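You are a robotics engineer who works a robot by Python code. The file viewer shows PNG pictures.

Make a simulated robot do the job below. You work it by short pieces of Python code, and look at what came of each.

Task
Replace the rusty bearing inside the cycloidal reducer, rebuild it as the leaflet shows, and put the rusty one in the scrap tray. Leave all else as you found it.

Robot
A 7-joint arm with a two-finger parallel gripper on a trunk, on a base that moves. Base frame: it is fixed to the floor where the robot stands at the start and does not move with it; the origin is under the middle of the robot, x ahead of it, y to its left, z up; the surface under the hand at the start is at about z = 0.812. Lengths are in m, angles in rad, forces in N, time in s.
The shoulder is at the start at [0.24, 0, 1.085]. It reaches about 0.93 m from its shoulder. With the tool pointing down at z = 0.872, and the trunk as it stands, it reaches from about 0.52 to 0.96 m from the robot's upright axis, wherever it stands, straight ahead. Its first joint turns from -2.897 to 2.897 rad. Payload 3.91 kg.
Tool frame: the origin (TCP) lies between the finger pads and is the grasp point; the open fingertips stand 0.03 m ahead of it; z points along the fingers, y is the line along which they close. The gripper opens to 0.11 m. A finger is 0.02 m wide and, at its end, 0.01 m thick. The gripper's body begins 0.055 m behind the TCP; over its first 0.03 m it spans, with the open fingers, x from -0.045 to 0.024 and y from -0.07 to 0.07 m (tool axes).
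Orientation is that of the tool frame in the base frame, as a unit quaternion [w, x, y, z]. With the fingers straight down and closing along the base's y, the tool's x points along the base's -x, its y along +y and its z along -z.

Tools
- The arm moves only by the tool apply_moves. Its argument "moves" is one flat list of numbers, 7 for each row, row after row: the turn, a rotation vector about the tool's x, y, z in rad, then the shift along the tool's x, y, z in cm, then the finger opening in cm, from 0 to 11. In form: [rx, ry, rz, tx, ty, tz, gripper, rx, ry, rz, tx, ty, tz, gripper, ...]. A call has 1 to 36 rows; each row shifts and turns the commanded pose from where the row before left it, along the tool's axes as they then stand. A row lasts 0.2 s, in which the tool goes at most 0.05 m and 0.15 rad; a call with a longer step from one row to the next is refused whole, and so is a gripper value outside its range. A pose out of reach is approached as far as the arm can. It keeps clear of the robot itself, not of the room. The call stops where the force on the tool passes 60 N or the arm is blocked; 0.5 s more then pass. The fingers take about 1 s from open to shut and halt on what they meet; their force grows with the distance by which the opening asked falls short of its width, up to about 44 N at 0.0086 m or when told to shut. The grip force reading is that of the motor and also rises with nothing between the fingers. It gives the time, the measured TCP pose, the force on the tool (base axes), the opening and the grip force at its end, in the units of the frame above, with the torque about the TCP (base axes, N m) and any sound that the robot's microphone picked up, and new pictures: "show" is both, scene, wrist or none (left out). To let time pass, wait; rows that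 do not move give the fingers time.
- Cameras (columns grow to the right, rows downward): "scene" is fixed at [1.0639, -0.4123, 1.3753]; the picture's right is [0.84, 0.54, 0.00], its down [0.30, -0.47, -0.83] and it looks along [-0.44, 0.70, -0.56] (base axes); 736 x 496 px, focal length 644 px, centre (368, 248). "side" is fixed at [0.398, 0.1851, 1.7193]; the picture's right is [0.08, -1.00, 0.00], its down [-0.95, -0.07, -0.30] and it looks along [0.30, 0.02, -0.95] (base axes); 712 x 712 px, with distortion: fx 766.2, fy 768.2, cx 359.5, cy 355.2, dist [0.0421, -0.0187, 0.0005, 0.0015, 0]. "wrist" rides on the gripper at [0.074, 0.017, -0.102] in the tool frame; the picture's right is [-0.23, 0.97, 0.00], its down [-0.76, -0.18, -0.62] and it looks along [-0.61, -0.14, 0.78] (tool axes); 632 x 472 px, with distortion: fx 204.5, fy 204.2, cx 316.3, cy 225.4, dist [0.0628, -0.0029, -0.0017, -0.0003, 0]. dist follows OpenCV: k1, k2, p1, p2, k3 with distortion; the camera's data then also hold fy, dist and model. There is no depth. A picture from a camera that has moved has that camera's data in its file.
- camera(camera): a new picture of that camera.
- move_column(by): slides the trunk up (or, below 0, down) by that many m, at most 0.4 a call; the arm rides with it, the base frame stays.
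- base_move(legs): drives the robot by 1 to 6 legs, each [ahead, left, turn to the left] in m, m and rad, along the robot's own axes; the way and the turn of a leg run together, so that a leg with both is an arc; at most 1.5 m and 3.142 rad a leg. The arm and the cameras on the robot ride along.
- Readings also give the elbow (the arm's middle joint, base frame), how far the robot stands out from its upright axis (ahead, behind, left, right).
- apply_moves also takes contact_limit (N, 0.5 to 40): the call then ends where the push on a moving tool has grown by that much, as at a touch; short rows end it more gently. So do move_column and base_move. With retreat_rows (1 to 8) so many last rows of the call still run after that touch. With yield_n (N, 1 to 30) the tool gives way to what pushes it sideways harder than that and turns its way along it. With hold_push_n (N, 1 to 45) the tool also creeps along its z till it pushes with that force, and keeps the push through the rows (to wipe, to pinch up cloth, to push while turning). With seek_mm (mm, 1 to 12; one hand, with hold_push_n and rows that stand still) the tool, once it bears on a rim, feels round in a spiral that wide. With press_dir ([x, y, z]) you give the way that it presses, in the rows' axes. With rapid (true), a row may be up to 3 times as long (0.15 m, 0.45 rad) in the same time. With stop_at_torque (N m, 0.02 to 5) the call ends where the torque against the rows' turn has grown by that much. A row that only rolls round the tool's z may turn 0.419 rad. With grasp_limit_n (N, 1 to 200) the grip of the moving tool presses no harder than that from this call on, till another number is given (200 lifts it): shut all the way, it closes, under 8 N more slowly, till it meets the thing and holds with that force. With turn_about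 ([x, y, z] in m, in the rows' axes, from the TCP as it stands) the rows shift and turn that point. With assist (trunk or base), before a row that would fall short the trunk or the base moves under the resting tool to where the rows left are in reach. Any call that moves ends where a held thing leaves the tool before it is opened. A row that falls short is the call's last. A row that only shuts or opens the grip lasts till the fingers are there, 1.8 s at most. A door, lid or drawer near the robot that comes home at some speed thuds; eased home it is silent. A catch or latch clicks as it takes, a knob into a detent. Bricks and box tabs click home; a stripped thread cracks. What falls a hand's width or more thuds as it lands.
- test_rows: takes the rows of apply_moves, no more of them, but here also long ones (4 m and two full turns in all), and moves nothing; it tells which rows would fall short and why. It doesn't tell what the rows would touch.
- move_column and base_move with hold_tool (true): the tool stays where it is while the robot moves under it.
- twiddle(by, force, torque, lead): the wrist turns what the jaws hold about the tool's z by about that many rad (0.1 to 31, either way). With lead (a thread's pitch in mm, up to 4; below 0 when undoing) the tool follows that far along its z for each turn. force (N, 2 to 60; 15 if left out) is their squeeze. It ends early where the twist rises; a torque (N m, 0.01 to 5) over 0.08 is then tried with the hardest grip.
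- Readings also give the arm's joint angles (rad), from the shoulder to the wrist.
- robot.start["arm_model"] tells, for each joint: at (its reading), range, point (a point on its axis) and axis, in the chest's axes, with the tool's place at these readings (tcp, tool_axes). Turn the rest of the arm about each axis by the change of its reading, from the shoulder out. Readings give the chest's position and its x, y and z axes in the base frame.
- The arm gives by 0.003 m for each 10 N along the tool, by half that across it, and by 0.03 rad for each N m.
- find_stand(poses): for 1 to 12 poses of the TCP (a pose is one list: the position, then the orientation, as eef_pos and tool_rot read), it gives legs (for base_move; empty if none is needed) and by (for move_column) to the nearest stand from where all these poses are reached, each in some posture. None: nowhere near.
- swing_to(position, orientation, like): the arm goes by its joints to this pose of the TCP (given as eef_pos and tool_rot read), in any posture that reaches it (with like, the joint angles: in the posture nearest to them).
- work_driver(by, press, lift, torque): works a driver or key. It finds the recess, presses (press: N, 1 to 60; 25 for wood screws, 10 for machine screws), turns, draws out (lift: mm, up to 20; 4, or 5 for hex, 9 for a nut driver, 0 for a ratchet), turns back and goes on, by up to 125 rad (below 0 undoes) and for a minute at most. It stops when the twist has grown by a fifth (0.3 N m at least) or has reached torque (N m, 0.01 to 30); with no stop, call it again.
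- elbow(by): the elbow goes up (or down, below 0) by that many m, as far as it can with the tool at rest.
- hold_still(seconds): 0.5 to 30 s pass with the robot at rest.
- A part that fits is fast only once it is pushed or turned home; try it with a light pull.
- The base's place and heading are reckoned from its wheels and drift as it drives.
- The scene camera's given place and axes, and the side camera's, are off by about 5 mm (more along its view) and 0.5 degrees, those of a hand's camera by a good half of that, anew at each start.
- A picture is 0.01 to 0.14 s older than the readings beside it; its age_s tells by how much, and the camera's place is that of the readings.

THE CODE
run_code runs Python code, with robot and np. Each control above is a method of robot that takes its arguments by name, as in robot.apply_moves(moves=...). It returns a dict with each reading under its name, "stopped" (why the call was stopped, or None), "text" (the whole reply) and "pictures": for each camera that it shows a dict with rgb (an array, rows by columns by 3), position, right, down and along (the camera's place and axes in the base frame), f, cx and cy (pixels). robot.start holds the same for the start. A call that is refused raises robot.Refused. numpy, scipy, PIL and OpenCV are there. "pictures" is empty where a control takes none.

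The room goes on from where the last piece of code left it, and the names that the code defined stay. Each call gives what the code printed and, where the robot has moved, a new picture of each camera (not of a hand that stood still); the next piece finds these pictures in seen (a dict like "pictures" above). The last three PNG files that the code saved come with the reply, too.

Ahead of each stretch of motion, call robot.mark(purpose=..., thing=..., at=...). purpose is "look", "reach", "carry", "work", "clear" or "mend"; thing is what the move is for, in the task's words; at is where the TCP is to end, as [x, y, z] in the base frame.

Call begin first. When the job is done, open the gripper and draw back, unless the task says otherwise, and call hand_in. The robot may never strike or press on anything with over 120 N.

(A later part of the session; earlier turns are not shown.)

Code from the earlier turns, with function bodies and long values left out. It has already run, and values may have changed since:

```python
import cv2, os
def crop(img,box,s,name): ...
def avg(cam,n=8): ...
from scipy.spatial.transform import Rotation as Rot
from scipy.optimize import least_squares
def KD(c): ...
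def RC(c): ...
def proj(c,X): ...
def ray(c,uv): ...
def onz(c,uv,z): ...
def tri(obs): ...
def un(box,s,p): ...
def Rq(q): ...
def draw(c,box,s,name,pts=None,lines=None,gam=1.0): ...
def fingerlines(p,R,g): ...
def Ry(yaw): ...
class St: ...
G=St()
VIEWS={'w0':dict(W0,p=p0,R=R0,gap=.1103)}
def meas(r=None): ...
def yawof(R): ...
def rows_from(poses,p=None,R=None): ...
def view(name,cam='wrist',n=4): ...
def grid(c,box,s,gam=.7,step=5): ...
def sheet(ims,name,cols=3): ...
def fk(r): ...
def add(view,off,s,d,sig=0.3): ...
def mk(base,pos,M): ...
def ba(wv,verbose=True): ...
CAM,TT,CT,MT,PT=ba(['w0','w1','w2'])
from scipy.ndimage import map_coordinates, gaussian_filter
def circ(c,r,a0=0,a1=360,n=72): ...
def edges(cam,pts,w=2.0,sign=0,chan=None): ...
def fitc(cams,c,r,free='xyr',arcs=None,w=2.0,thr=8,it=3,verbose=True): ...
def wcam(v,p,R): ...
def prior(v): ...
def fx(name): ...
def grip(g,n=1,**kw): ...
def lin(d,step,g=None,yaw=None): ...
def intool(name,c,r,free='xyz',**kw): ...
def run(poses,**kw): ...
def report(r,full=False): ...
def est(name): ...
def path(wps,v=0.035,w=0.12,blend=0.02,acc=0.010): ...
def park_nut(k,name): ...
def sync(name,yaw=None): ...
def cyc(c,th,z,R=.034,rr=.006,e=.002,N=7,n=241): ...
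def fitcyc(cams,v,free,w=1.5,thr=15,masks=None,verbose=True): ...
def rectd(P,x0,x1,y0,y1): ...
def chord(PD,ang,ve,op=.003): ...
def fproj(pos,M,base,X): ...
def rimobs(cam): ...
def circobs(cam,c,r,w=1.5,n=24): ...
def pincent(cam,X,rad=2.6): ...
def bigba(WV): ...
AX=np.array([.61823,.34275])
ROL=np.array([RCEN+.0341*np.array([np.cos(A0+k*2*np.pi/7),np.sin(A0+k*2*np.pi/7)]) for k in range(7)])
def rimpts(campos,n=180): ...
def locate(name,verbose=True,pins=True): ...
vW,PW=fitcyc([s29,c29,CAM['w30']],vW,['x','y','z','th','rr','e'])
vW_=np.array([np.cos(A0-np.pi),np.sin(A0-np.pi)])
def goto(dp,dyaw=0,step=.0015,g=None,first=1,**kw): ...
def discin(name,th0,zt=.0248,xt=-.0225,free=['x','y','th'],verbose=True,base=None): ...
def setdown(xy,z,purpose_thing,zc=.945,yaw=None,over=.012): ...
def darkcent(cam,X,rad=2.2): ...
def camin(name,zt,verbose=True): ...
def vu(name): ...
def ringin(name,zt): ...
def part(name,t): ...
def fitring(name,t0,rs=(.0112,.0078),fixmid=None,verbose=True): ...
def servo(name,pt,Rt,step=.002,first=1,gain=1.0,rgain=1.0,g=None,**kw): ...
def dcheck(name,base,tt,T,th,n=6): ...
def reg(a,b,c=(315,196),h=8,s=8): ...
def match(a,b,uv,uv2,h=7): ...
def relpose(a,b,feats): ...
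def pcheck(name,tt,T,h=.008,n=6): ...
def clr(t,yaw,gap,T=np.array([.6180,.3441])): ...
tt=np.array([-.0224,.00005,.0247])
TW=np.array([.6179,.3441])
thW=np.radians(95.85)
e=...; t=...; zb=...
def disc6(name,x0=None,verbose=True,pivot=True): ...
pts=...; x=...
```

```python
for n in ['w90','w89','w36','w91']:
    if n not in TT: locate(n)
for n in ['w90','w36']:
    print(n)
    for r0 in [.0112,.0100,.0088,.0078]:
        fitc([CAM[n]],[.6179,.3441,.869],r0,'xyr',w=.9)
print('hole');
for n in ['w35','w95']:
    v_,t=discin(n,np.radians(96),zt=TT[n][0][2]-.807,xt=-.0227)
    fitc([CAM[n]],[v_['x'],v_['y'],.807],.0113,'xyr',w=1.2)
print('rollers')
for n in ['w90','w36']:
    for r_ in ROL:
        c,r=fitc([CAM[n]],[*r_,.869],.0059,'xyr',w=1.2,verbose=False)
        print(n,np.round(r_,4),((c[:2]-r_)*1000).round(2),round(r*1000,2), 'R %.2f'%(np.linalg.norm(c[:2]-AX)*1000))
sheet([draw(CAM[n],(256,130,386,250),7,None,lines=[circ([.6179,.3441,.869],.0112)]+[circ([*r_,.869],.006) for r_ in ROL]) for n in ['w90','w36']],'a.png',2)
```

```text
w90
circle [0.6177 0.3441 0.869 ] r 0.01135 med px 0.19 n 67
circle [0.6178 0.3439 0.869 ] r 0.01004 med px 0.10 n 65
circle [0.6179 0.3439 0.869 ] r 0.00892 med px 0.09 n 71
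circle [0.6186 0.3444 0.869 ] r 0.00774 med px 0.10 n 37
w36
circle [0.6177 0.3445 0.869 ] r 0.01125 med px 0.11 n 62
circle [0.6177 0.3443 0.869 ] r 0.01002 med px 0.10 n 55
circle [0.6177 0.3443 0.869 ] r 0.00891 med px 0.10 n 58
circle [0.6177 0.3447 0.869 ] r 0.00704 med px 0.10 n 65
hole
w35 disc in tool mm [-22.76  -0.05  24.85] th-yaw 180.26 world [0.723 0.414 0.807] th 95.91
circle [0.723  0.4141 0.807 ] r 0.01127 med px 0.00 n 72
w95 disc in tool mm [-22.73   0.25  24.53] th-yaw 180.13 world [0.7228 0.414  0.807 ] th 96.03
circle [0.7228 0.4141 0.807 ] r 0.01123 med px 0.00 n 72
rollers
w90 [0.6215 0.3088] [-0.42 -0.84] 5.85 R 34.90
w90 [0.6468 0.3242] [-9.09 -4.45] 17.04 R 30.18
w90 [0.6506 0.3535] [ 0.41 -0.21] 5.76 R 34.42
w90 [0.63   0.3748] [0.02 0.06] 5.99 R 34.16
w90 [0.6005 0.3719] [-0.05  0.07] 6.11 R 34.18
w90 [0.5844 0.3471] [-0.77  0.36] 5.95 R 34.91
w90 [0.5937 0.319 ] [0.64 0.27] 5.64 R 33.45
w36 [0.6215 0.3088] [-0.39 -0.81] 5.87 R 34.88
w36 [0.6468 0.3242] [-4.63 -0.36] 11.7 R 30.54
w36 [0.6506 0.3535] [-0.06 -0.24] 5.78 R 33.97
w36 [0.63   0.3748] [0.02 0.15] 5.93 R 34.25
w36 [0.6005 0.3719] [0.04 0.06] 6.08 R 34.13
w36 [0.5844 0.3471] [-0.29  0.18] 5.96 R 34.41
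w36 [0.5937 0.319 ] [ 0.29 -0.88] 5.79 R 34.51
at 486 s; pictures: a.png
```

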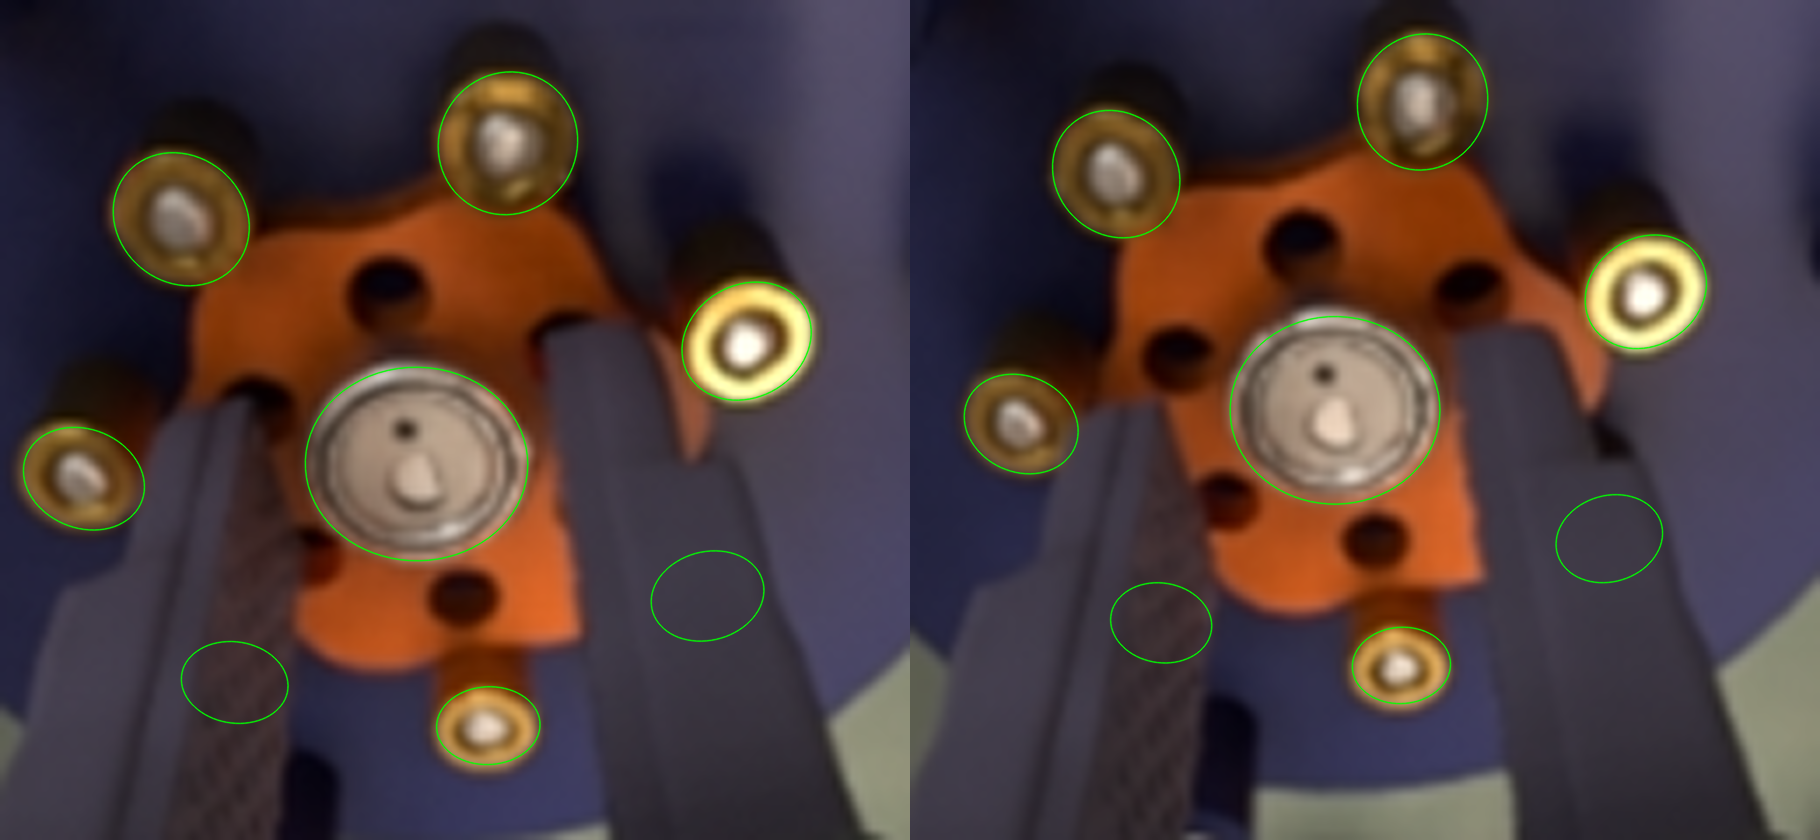

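```python
robot.mark(purpose='mend',thing='white disc',at=[.6157,.3670,.8937])
def d6(name):
    view(name,n=6);locate(name);x,pts=disc6(name,x0=d6.x); d6.x=x
    b=pts(x,np.array([[0,0,-.008]]))[0]; print('   bottom centre',b.round(5)); return x,pts,b
d6.x=x
goto([0,0,-.0009],step=.0005,contact_limit=2.0)
x,pts,b=d6('w100')
```

```text
ok | p [0.6165 0.3656 0.9001] err [ 0.7 -0.6  0.5] rot [ 1. -1. -2.] yaw -1.475 F [0.2, 0.7, 1.1] M [-0.06, -0.05, 0.03] gap 0.0512 gf 21.4 t 486.8
w100 true p [0.6157 0.3663 0.9   ] tip-AX mm [-2.46 23.56] corr [-0.3  0.7  0.1 -0.6  0.1 -0.2] vs cmd [-0.06  0.09  0.35] tilt [2.4 1.5] yaw -1.4733 n 101 2
w100 t [-22.27   0.04  23.45] rx,ry,rz deg [-0.01 -4.92  0.37] med 0.1 centre [0.618  0.3441 0.8765]
   bottom centre [0.618  0.3435 0.8685]
at 487 s; pictures: scene, wrist, side
```

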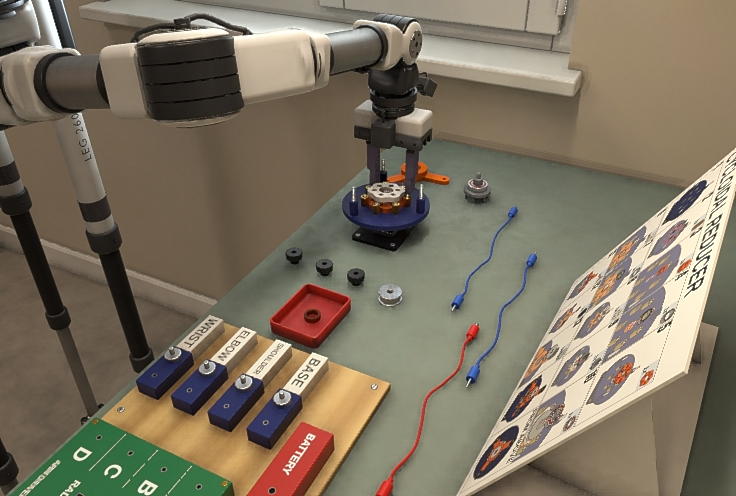

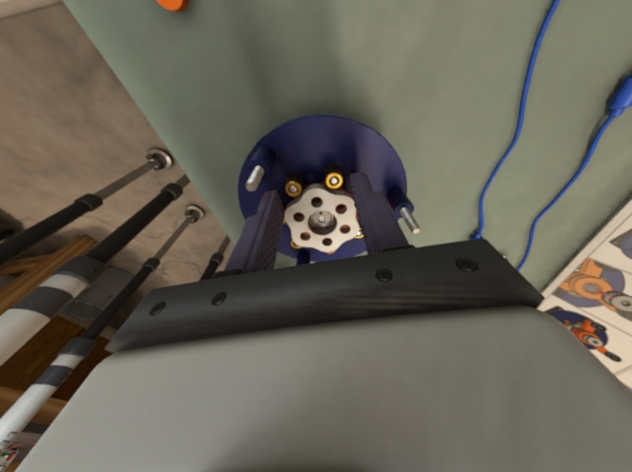

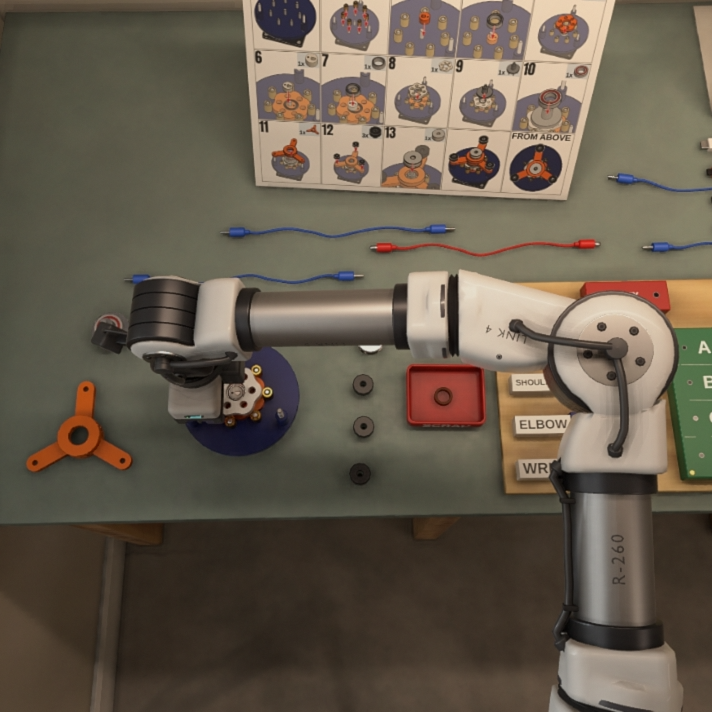

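```python
d=np.r_[vW_*.0008,.0007]+[-.0001,0,0]
run([(G.p+d*[.3,.3,1],G.R.copy(),0),(G.p+d,G.R.copy(),0)],contact_limit=3.0)
x,pts,b=d6('w101')
draw(CAM['w101'],(266,160,376,270),9,'a.png',lines=[pts(x)])
```

```text
ok | p [0.6154 0.3672 0.9014] err [-0.2  0.2  1.1] rot [ 1.  1. -2.] yaw -1.475 F [0.0, 0.8, -0.7] M [0.0, 0.02, -0.01] gap 0.0512 gf 20.9 t 487.4
w101 true p [0.6156 0.3666 0.8997] tip-AX mm [-2.64 23.92] corr [ 0.3 -0.5 -1.5 -0.9 -0.3 -0.1] vs cmd [-0.01 -0.32 -0.61] tilt [0.4 0.9] yaw -1.4735 n 91 2
w101 t [-22.24   0.04  23.3 ] rx,ry,rz deg [-0.04 -5.35  0.37] med 0.1 centre [0.6178 0.3445 0.8764]
   bottom centre [0.6179 0.3438 0.8684]
at 487 s; pictures: scene, wrist, side, a.png
```

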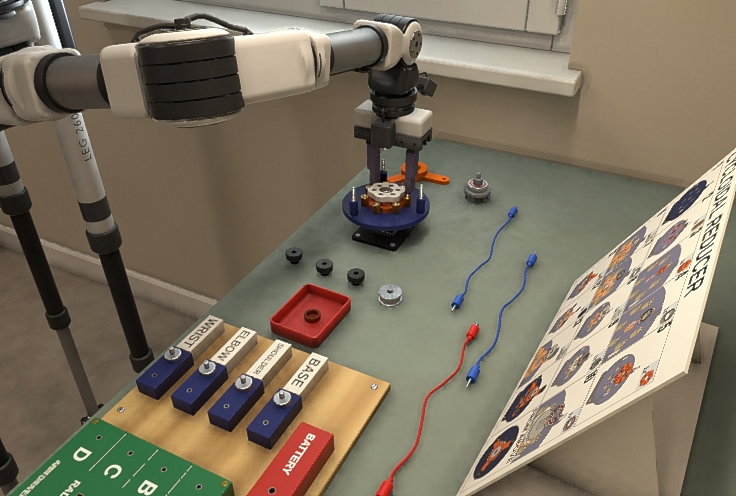

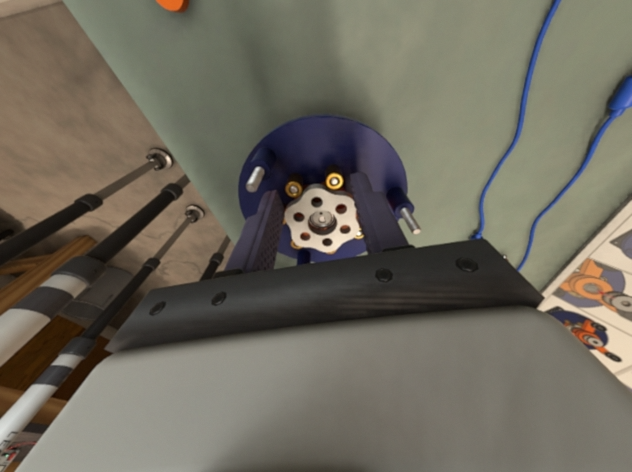

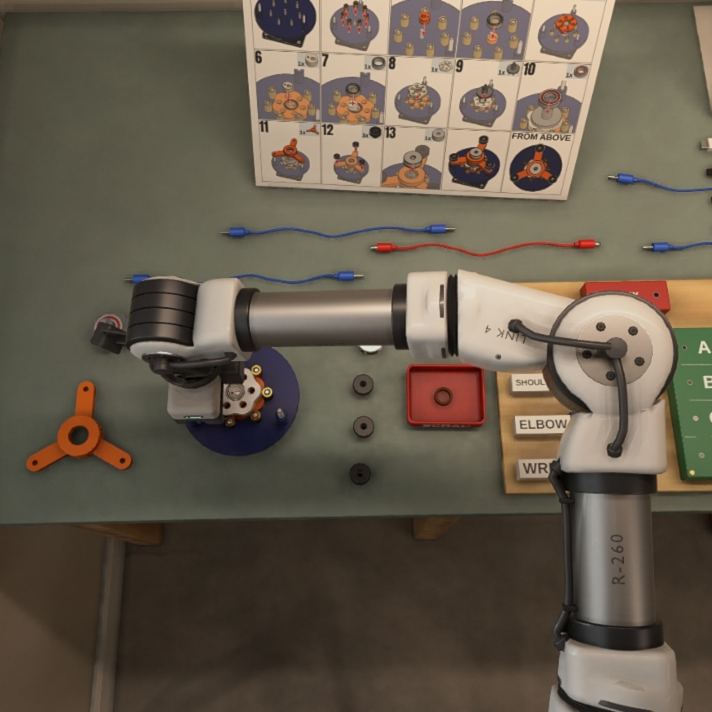

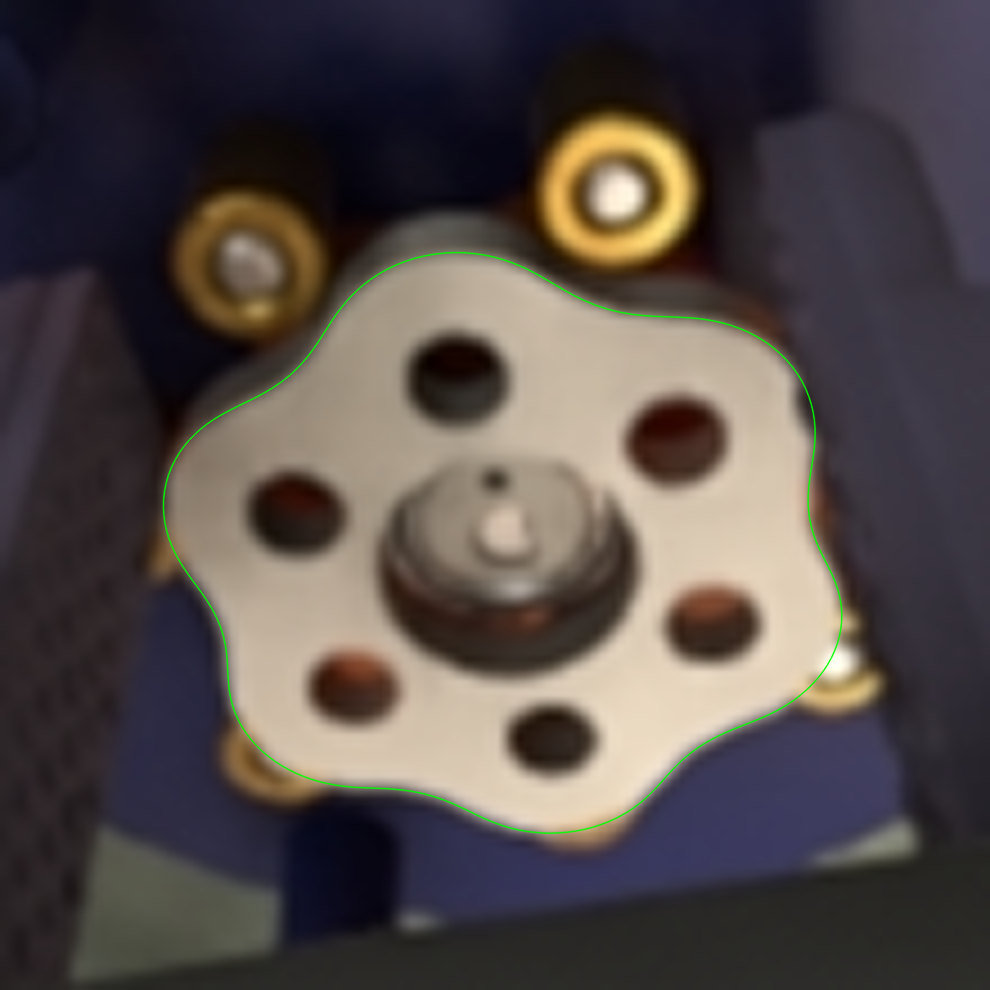

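```python
ims=[]
for n in ['w97','w98','w101']:
    x,pts=disc6(n)
    hb=pts(x,circ([0,0,-.008],.01127)); ht=pts(x,circ([0,0,0],.01127))
    ims.append(draw(CAM[n],(300,200,345,240),14,None,gam=.7))
    ims.append(draw(CAM[n],(300,200,345,240),14,None,lines=[hb,ht,circ([.6178,.3439,.869],.011)],gam=.7))
sheet(ims[0::2]+ims[1::2],'a.png',3)
view('c101','scene',8);view('s101','side',8)
x,pts=disc6('w101')
P0=cyc([0,0],0.,0.,rr=vW['rr'],e=vW['e'])
a=draw(fx('c101'),(355,170,420,220),14,None,lines=[pts(x),pts(x,P0-[0,0,.008])]); b=draw(fx('c101'),(355,170,420,220),14,None)
sheet([a,b],'b.png',2)
a=draw(fx('s101'),(205,360,280,430),12,None,lines=[pts(x)]); b=draw(fx('s101'),(205,360,280,430),12,None)
sheet([a,b],'c.png',2)
```

```text
w97 t [-22.21   0.08  24.41] rx,ry,rz deg [ 0.04 -0.02  0.35] med 0.098 centre [0.6177 0.3447 0.8816]
w98 t [-22.26   0.07  24.49] rx,ry,rz deg [-0.06 -0.03  0.31] med 0.1 centre [0.6178 0.3444 0.8785]
w101 t [-22.24   0.04  23.3 ] rx,ry,rz deg [-0.04 -5.34  0.37] med 0.101 centre [0.6178 0.3445 0.8764]
w101 t [-22.24   0.04  23.3 ] rx,ry,rz deg [-0.04 -5.34  0.37] med 0.101 centre [0.6178 0.3445 0.8764]
at 487 s; pictures: a.png, b.png, c.png
```

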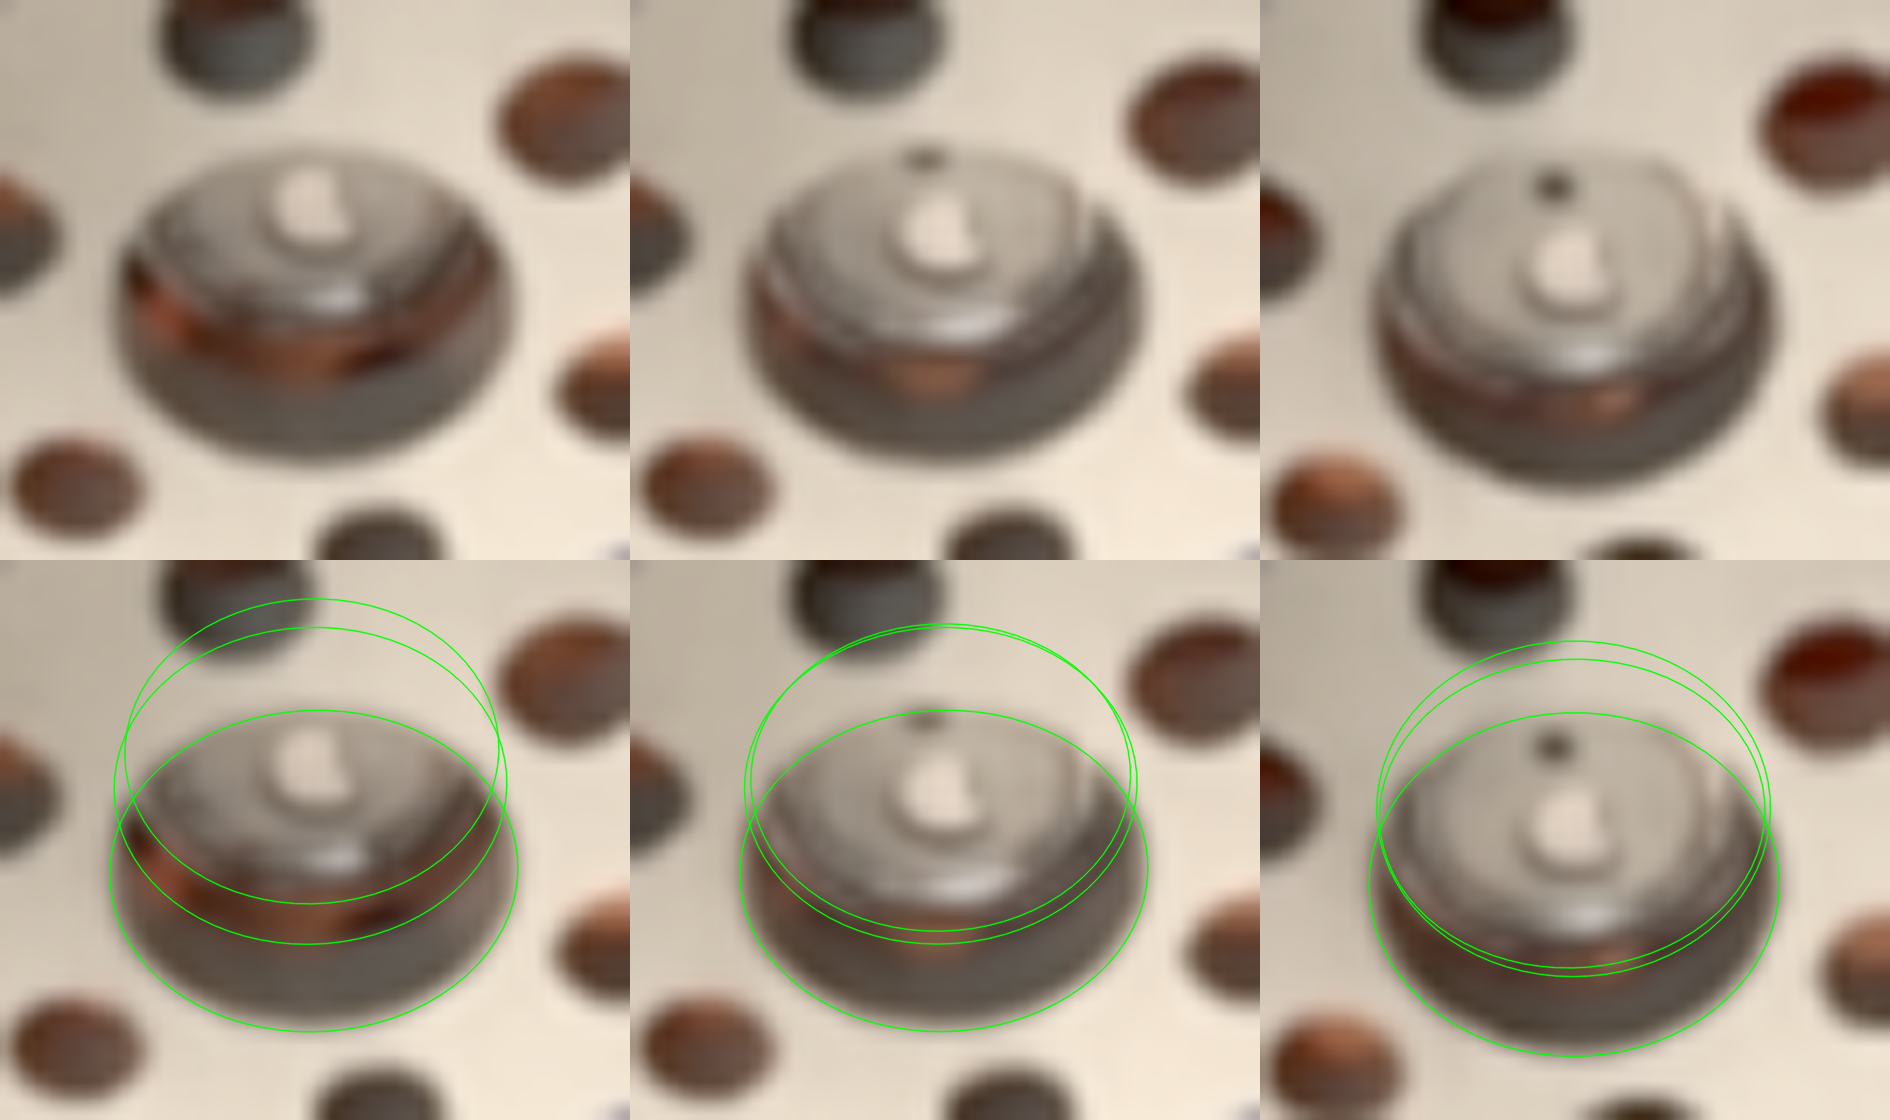

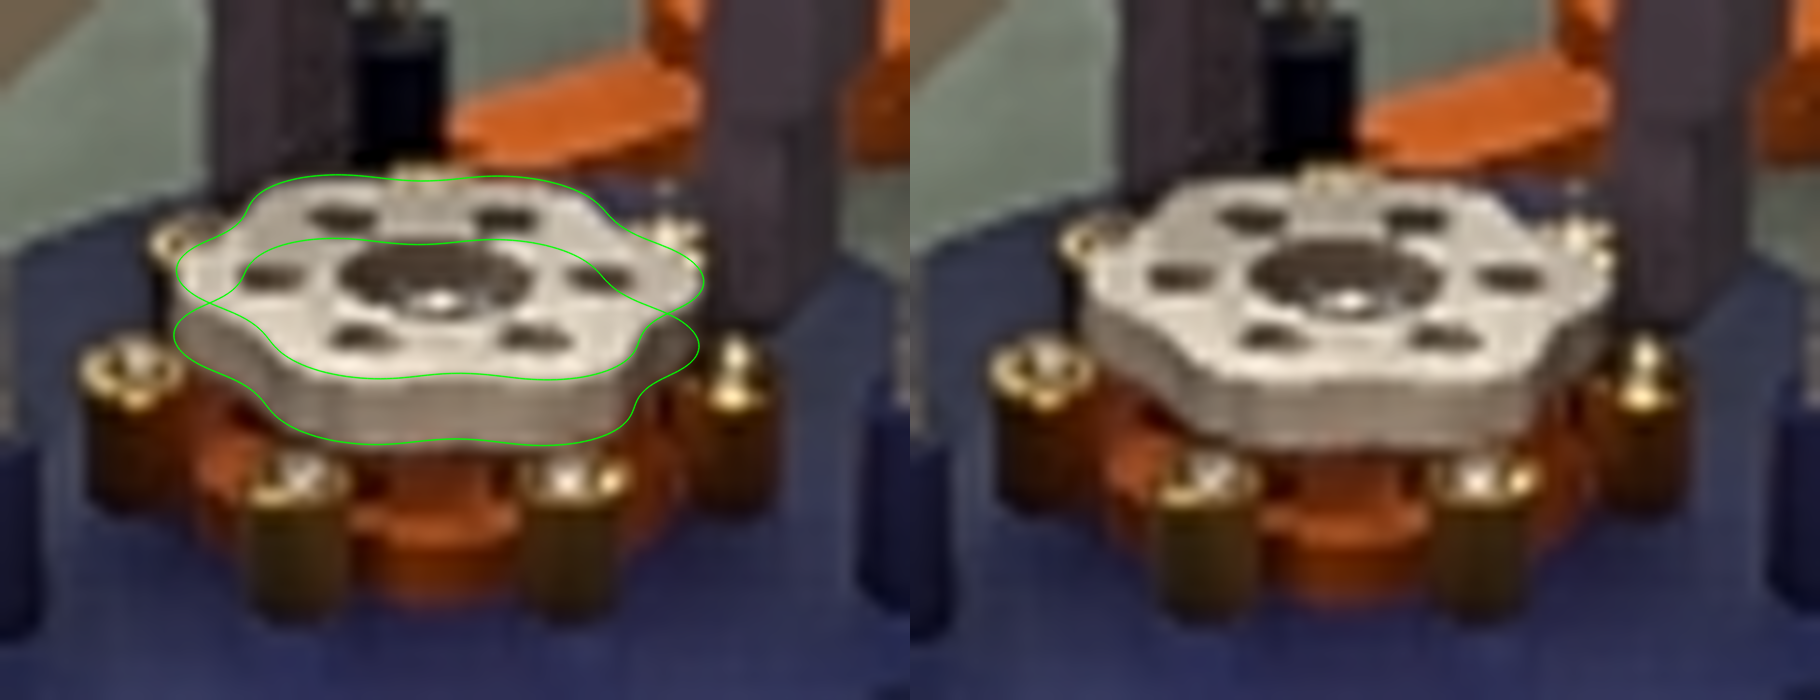

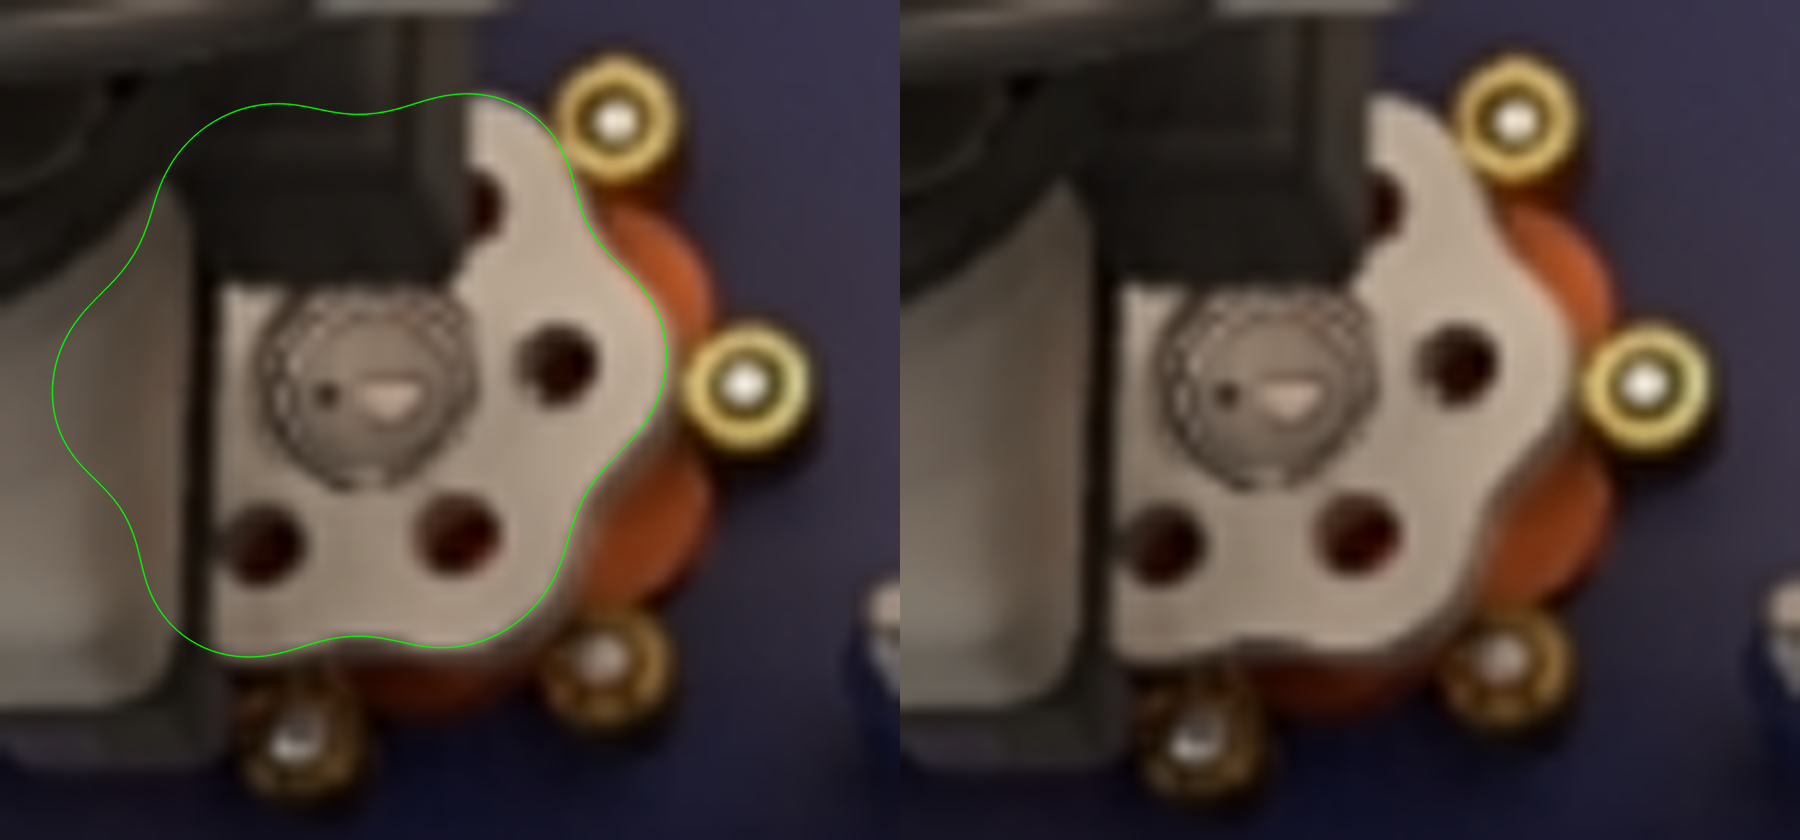

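```python
def polar(name,c,rs,angs,z=.869):
    cam=CAM[name];im=cam['rgb'].astype(float).mean(2)
    o=np.zeros((len(rs),len(angs)))
    for j,a in enumerate(np.radians(angs)):
        uv=proj(cam,np.c_[c[0]+rs*np.cos(a),c[1]+rs*np.sin(a),np.full(len(rs),z)])
        o[:,j]=map_coordinates(im,[uv[:,1],uv[:,0]],order=3)
    return o
def topview(name,c,z=.869,half=.014,n=420):
    cam=CAM[name];g=np.linspace(-half,half,n);X,Y=np.meshgrid(c[0]+g,c[1]-g)
    uv=proj(cam,np.c_[X.ravel(),Y.ravel(),np.full(X.size,z)]).reshape(n,n,2).astype(np.float32)
    im=cv2.remap(cam['rgb'],uv[...,0],uv[...,1],cv2.INTER_CUBIC)
    return im
def rings(im,rs,half=.014):
    n=im.shape[0];im=im.copy()
    for r in rs: 
        for a in range(0,360,15):
            cv2.circle(im,(int(round(n/2-.5+r/half*n/2*np.cos(np.radians(a)))),int(round(n/2-.5+r/half*n/2*np.sin(np.radians(a))))),1,(0,255,0),-1)
    return im
c0=[.6178,.3439]
sheet([rings(topview(n,c0),[.0075,.0094,.011]) for n in ['w90','w36','w32','w97','w98','w99','w100','w101']],'a.png',4)
for n in ['w98','w99','w100','w101']:
    x,pts=disc6(n,verbose=False); B=pts(x,cyc([0,0],0.,-.008,rr=vW['rr'],e=vW['e'],n=721))
    o=[]
    for r_ in ROL:
        d=np.linalg.norm(B[:,:2]-r_,axis=1);i=d.argmin();o.append('%.2f/%.1f'%((d[i]-.006)*1000,(B[i,2]-.869)*1000))
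    print(n,'gap/height',o)
x,pts=disc6('w32',verbose=False); B=pts(x,cyc([0,0],0.,-.008,rr=vW['rr'],e=vW['e'],n=721))
print([round((np.linalg.norm(B[:,:2]-r_,axis=1).min()-.006)*1000,2) for r_ in ROL], pts(x,np.zeros((1,3))))
```

```text
w98 gap/height ['0.02/1.5', '0.28/1.5', '0.60/1.6', '0.82/1.6', '0.39/1.5', '-0.02/1.5', '-0.10/1.5']
w99 gap/height ['-0.85/2.0', '-0.52/1.0', '0.31/-1.1', '1.51/-2.6', '1.24/-2.6', '-0.04/-1.2', '-0.73/1.0']
w100 gap/height ['-0.81/2.0', '-0.48/1.1', '0.33/-1.1', '1.50/-2.5', '1.20/-2.6', '-0.05/-1.2', '-0.72/1.0']
w101 gap/height ['-0.44/2.2', '-0.11/1.1', '0.52/-1.2', '1.36/-2.8', '0.86/-2.9', '-0.15/-1.3', '-0.53/1.1']
[np.float64(-0.12), np.float64(0.15), np.float64(0.56), np.float64(0.92), np.float64(0.5), np.float64(-0.03), np.float64(-0.21)] [[0.6178 0.3443 0.8693]]
at 487 s; pictures: a.png
```

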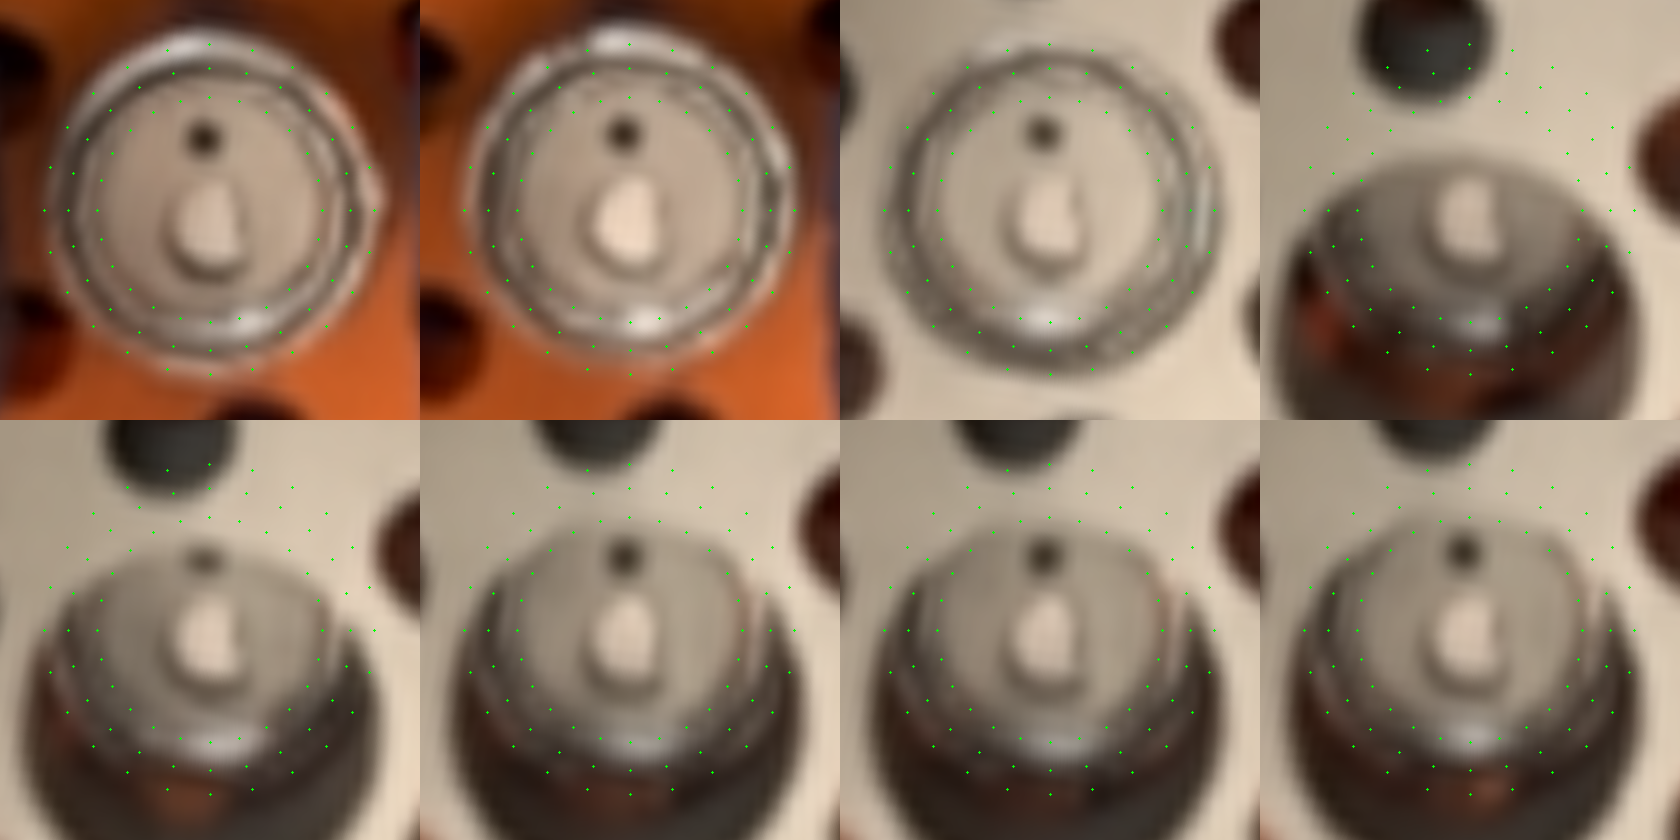

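```python
def blob(name,c,dark,rad=.0017,z=.869):
    c=np.array(c,float)
    for k in range(6):
        n=61;half=rad*1.5
        im=topview(name,c,z,half,n).astype(float).mean(2); g=np.linspace(-half,half,n);X,Y=np.meshgrid(g,-g);r=np.hypot(X,Y)
        ring=(r>rad*1.1)&(r<rad*1.45); A=np.c_[np.ones(ring.sum()),X[ring],Y[ring]];co=np.linalg.lstsq(A,im[ring],rcond=None)[0]
        d=im-(co[0]+co[1]*X+co[2]*Y); d=-d if dark else d; w=np.clip(d-.3*d[r<rad].max(),0,None)*(r<rad*1.1)
        c=c+[(w*X).sum()/w.sum(),(w*Y).sum()/w.sum()]
    return c
for n in ['w31','w32','w36','w89','w90','w97','w98','w99','w100','w101']:
    dot=blob(n,[.6174,.3489],True) if n not in('w97','w98') else np.zeros(2); sh=blob(n,[.6178,.3433],False,.0028)
    s='%s dot %s shaft %s'%(n,((dot-AX)*1000).round(2),((sh-AX)*1000).round(2))
    if n not in('w36','w89','w90'):
        x,pts=disc6(n,verbose=False); b=pts(x,np.array([[0,0,0.],[0,0,-.008]]))
        s+=' top %s z %.4f bottom %s'%(((b[0,:2]-AX)*1000).round(2),b[0,2],((b[1,:2]-AX)*1000).round(2))+' th %.2f'%np.degrees(yawof(TT[n][1])+np.pi-0*x[5])+' rz %.2f'%np.degrees(x[5])
    print(s)
```

```text
w31 dot [-0.8   6.39] shaft [-0.57  0.49] top [-0.05  1.87] z 0.8695 bottom [-0.04  1.88] th 95.64 rz 0.17
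w32 dot [-0.82  6.2 ] shaft [-0.54  0.29] top [-0.38  1.51] z 0.8693 bottom [-0.38  1.5 ] th 95.63 rz 0.23
w36 dot [-0.82  6.17] shaft [-0.56  0.15]
w89 dot [-0.82  5.87] shaft [-0.35 -0.14]
w90 dot [-0.81  5.85] shaft [-0.39 -0.22]
w97 dot [-618.23 -342.75] shaft [-0.55  0.3 ] top [-0.52  1.98] z 0.8816 bottom [-0.52  1.99] th 95.60 rz 0.35
w98 dot [-618.23 -342.75] shaft [-0.57  0.26] top [-0.41  1.63] z 0.8785 bottom [-0.4   1.64] th 95.57 rz 0.31
w99 dot [-0.75  5.97] shaft [-0.66  0.63] top [-0.24  1.35] z 0.8765 bottom [-0.16  0.68] th 95.59 rz 0.34
w100 dot [-0.77  6.04] shaft [-0.75  0.6 ] top [-0.27  1.39] z 0.8765 bottom [-0.18  0.72] th 95.58 rz 0.37
w101 dot [-0.81  6.33] shaft [-0.67  0.57] top [-0.44  1.78] z 0.8764 bottom [-0.36  1.05] th 95.57 rz 0.37
at 487 s; pictures: none, as the robot has not moved
```

```python
print([(n,round(float(TT[n][0][2]),3),round(float(yawof(TT[n][1])),2),round(VIEWS[n]['gap'],3)) for n in TT if n[0]=='w' and np.linalg.norm(TT[n][0][:2]-AX)<.04])
print([n for n in VIEWS if n[0]!='w'])
x,pts=disc6('w101',verbose=False)
P0=cyc([0,0],0.,0.,rr=vW['rr'],e=vW['e'])
a=draw(fx('c101'),(362,185,412,215),18,None,lines=[pts(x,P0-[0,0,.008])]+[circ([*r_,.869],.006) for r_ in ROL],gam=.7); b=draw(fx('c101'),(362,185,412,215),18,None,gam=.7)
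sheet([a,b],'b.png',2)
```

```text
[('w2', 0.987, -0.0, 0.055), ('w3', 0.926, 0.01, 0.046), ('w4', 0.926, 0.01, 0.033), ('w5', 0.948, 0.0, 0.033), ('w20', 0.935, 0.0, 0.062), ('w21', 0.916, 0.0, 0.049), ('w22', 0.954, 0.0, 0.049), ('w25', 0.945, -0.0, 0.03), ('w26', 0.916, 0.0, 0.015), ('w27', 0.944, 0.0, 0.015), ('w30', 0.905, -1.48, 0.06), ('w31', 0.894, -1.47, 0.06), ('w32', 0.894, -1.47, 0.051), ('w33', 0.907, -1.47, 0.051), ('w36', 0.905, -1.47, 0.028), ('w37', 0.895, -1.47, 0.028), ('w38', 0.895, -1.47, 0.022), ('w39', 0.907, -1.47, 0.022), ('w41', 0.906, -1.47, 0.024), ('w42', 0.894, -1.47, 0.024), ('w43', 0.893, -1.47, 0.014), ('w44', 0.907, -1.47, 0.014), ('w47', 0.906, -1.92, 0.06), ('w48', 0.885, -1.92, 0.06), ('w49', 0.885, -1.92, 0.052), ('w50', 0.907, -1.92, 0.052), ('w53', 0.905, -1.48, 0.028), ('w54', 0.887, -1.48, 0.028), ('w55', 0.886, -1.48, 0.021), ('w56', 0.908, -1.48, 0.021), ('w60', 0.915, -1.48, 0.021), ('w61', 0.895, -1.48, 0.021), ('w62', 0.892, -1.48, 0.021), ('w63', 0.886, -1.48, 0.021), ('w64', 0.886, -1.48, 0.03), ('w69', 0.905, -1.93, 0.052), ('w70', 0.903, -1.93, 0.052), ('w71', 0.902, -1.93, 0.052), ('w72', 0.895, -1.93, 0.052), ('w73', 0.894, -1.93, 0.052), ('w74', 0.885, -1.93, 0.052), ('w78', 0.907, -1.48, 0.014), ('w79', 0.903, -1.48, 0.014), ('w81', 0.894, -1.48, 0.014), ('w82', 0.894, -1.48, 0.028), ('w85', 0.907, -1.48, 0.022), ('w86', 0.903, -1.48, 0.022), ('w87', 0.902, -1.48, 0.022), ('w88', 0.894, -1.48, 0.022), ('w89', 0.894, -1.48, 0.022), ('w90', 0.894, -1.48, 0.028), ('w97', 0.906, -1.47, 0.051), ('w98', 0.903, -1.47, 0.051), ('w99', 0.9, -1.47, 0.051), ('w100', 0.9, -1.47, 0.051), ('w101', 0.9, -1.47, 0.051)]
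['c1', 's1', 'c2', 's2', 's0', 'c0', 'c3', 'c5', 'c6', 's6', 'c9', 'c10', 'c11', 's11', 'c14', 'c15', 'c18', 's19', 'c19', 'c20', 'c22', 'c23', 's23', 'c25', 'c27', 'c28', 's28', 'c29', 's29', 'c30', 'c33', 'c35', 's35', 'c39', 's40', 'c40', 'c44', 's46', 'c46', 'c50', 's52', 'c52', 'c56', 's57', 'c57', 'c60', 'c62', 'c63', 's65', 'c65', 's75', 's83', 'c86', 'c101', 's101']
at 487 s; pictures: b.png
```

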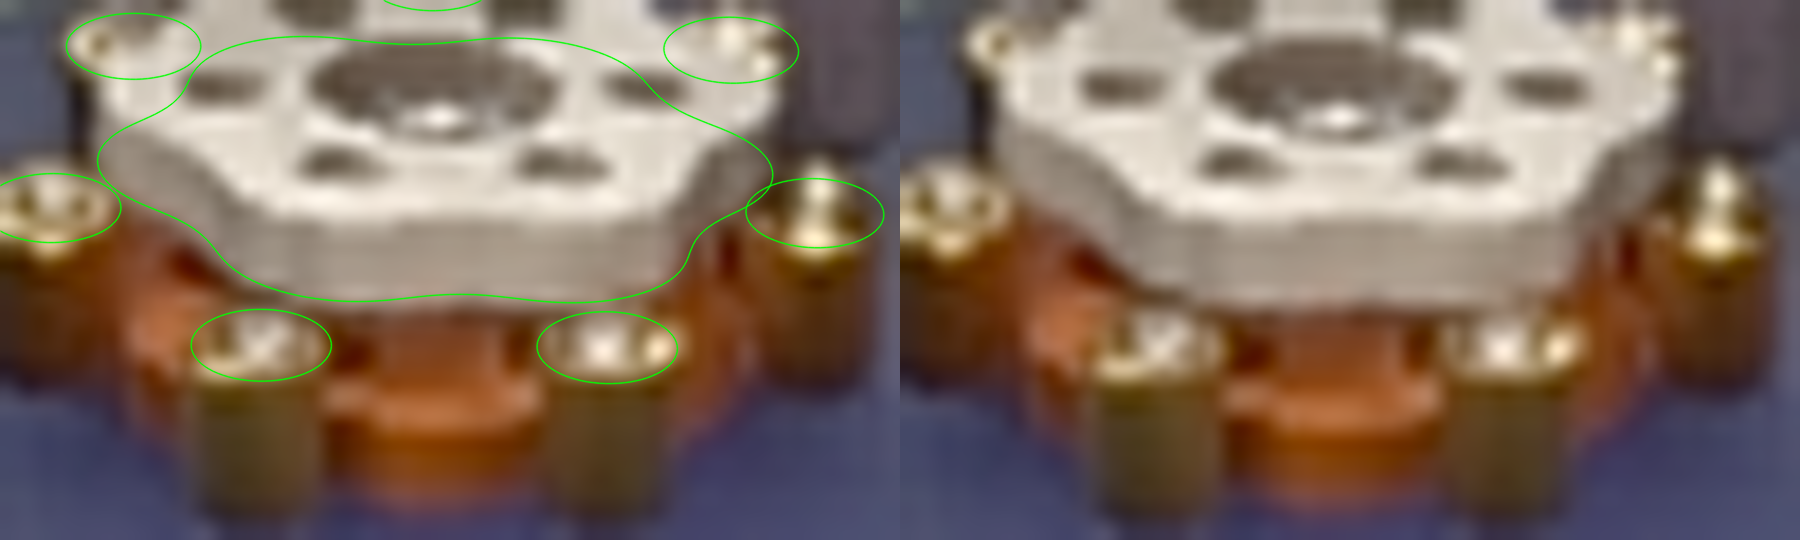

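```python
def d6(name):
    view(name,n=8);locate(name);x,pts=disc6(name,x0=d6.x); d6.x=x
    b=pts(x,np.array([[0,0,-.008]]))[0]; dot=blob(name,[.6174,.3489],True); sh=blob(name,[.6178,.3433],False,.0028)
    B=pts(x,cyc([0,0],0.,-.008,rr=vW['rr'],e=vW['e'],n=721)); o=[]
    for r_ in ROL:
        d=np.linalg.norm(B[:,:2]-r_,axis=1);i=d.argmin();o.append('%.2f/%.1f'%((d[i]-.006)*1000,(B[i,2]-.869)*1000))
    print('   bottom-AX',((b[:2]-AX)*1000).round(2),'z %.4f'%b[2],'dot',((dot-AX)*1000).round(2),'shaft',((sh-AX)*1000).round(2),'\n   ',o); return x,pts,b
d6.x=x
d=np.r_[vW_*.0007,0]+[.0001,0,0]
run([(G.p+d*.5,G.R.copy(),0),(G.p+d,G.R.copy(),0)],contact_limit=3.0)
x,pts,b=d6('w102')
```

```text
ok | p [0.6155 0.3672 0.9014] err [-0.1 -0.5  1.1] rot [ 1.  1. -2.] yaw -1.475 F [-0.9, 0.0, 0.4] M [-0.03, 0.0, -0.04] gap 0.0512 gf 20.4 t 488.0
w102 true p [0.6153 0.3673 0.9004] tip-AX mm [-2.93 24.56] corr [-0.1  0.  -0.8 -0.7 -0.2 -0.2] vs cmd [-0.33 -0.39  0.1 ] tilt [0.5 1.2] yaw -1.4736 n 97 2
w102 t [-22.26   0.05  23.32] rx,ry,rz deg [ 0.02 -5.33  0.3 ] med 0.097 centre [0.6175 0.3452 0.8771]
   bottom-AX [-0.65  1.67] z 0.8691 dot [-0.96  6.29] shaft [-0.66  0.46] 
    ['0.20/2.8', '0.53/1.7', '0.84/-0.6', '1.01/-2.1', '0.26/-2.2', '-0.25/-0.5', '-0.14/1.8']
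at 488 s; pictures: scene, wrist, side
```

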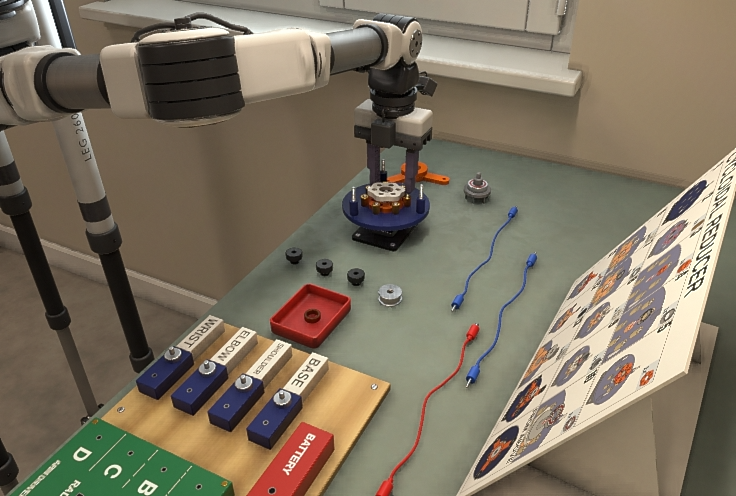

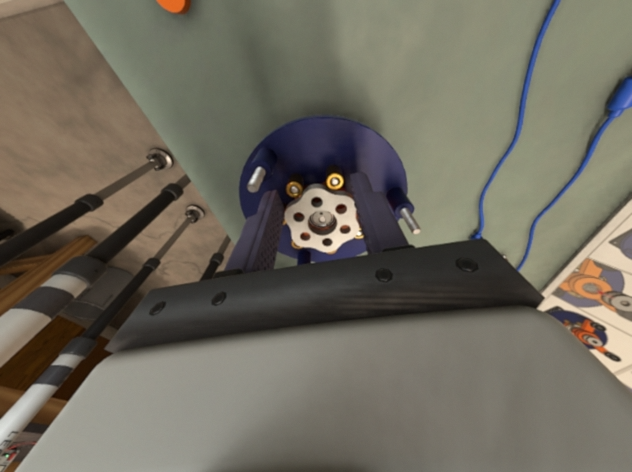

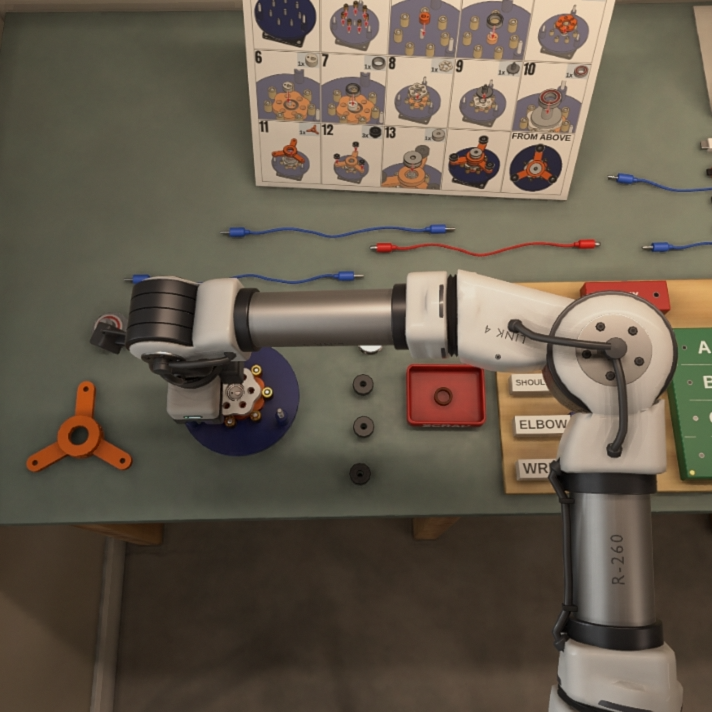

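```python
d=np.array([.0004,.00005,0])
run([(G.p+d,G.R.copy(),0),(G.p+d+[0,0,-.0004],G.R.copy(),0),(G.p+d+[0,0,-.0008],G.R.copy(),0)],contact_limit=2.5)
x,pts,b=d6('w103')
```

```text
ok | p [0.6169 0.3672 0.8984] err [ 0.9 -0.5 -1.1] rot [ 1.  1. -2.] yaw -1.475 F [0.0, 0.6, 0.2] M [0.01, 0.0, 0.01] gap 0.0512 gf 20.5 t 488.9
w103 true p [0.6163 0.3678 0.8999] tip-AX mm [-1.92 25.07] corr [-0.5  0.7  0.9 -0.3  0.1  0. ] vs cmd [0.27 0.08 0.37] tilt [0.7 0.7] yaw -1.4732 n 97 1
w103 t [-22.24   0.05  23.3 ] rx,ry,rz deg [ 0.01 -5.29  0.25] med 0.101 centre [0.6185 0.3457 0.8766]
   bottom-AX [0.37 2.21] z 0.8686 dot [-0.3   6.78] shaft [-0.51  1.  ] 
    ['0.65/2.3', '0.24/1.3', '-0.13/-1.0', '-0.03/-2.6', '0.66/-2.6', '0.89/-1.0', '0.86/1.2']
at 489 s; pictures: scene, wrist, side
```

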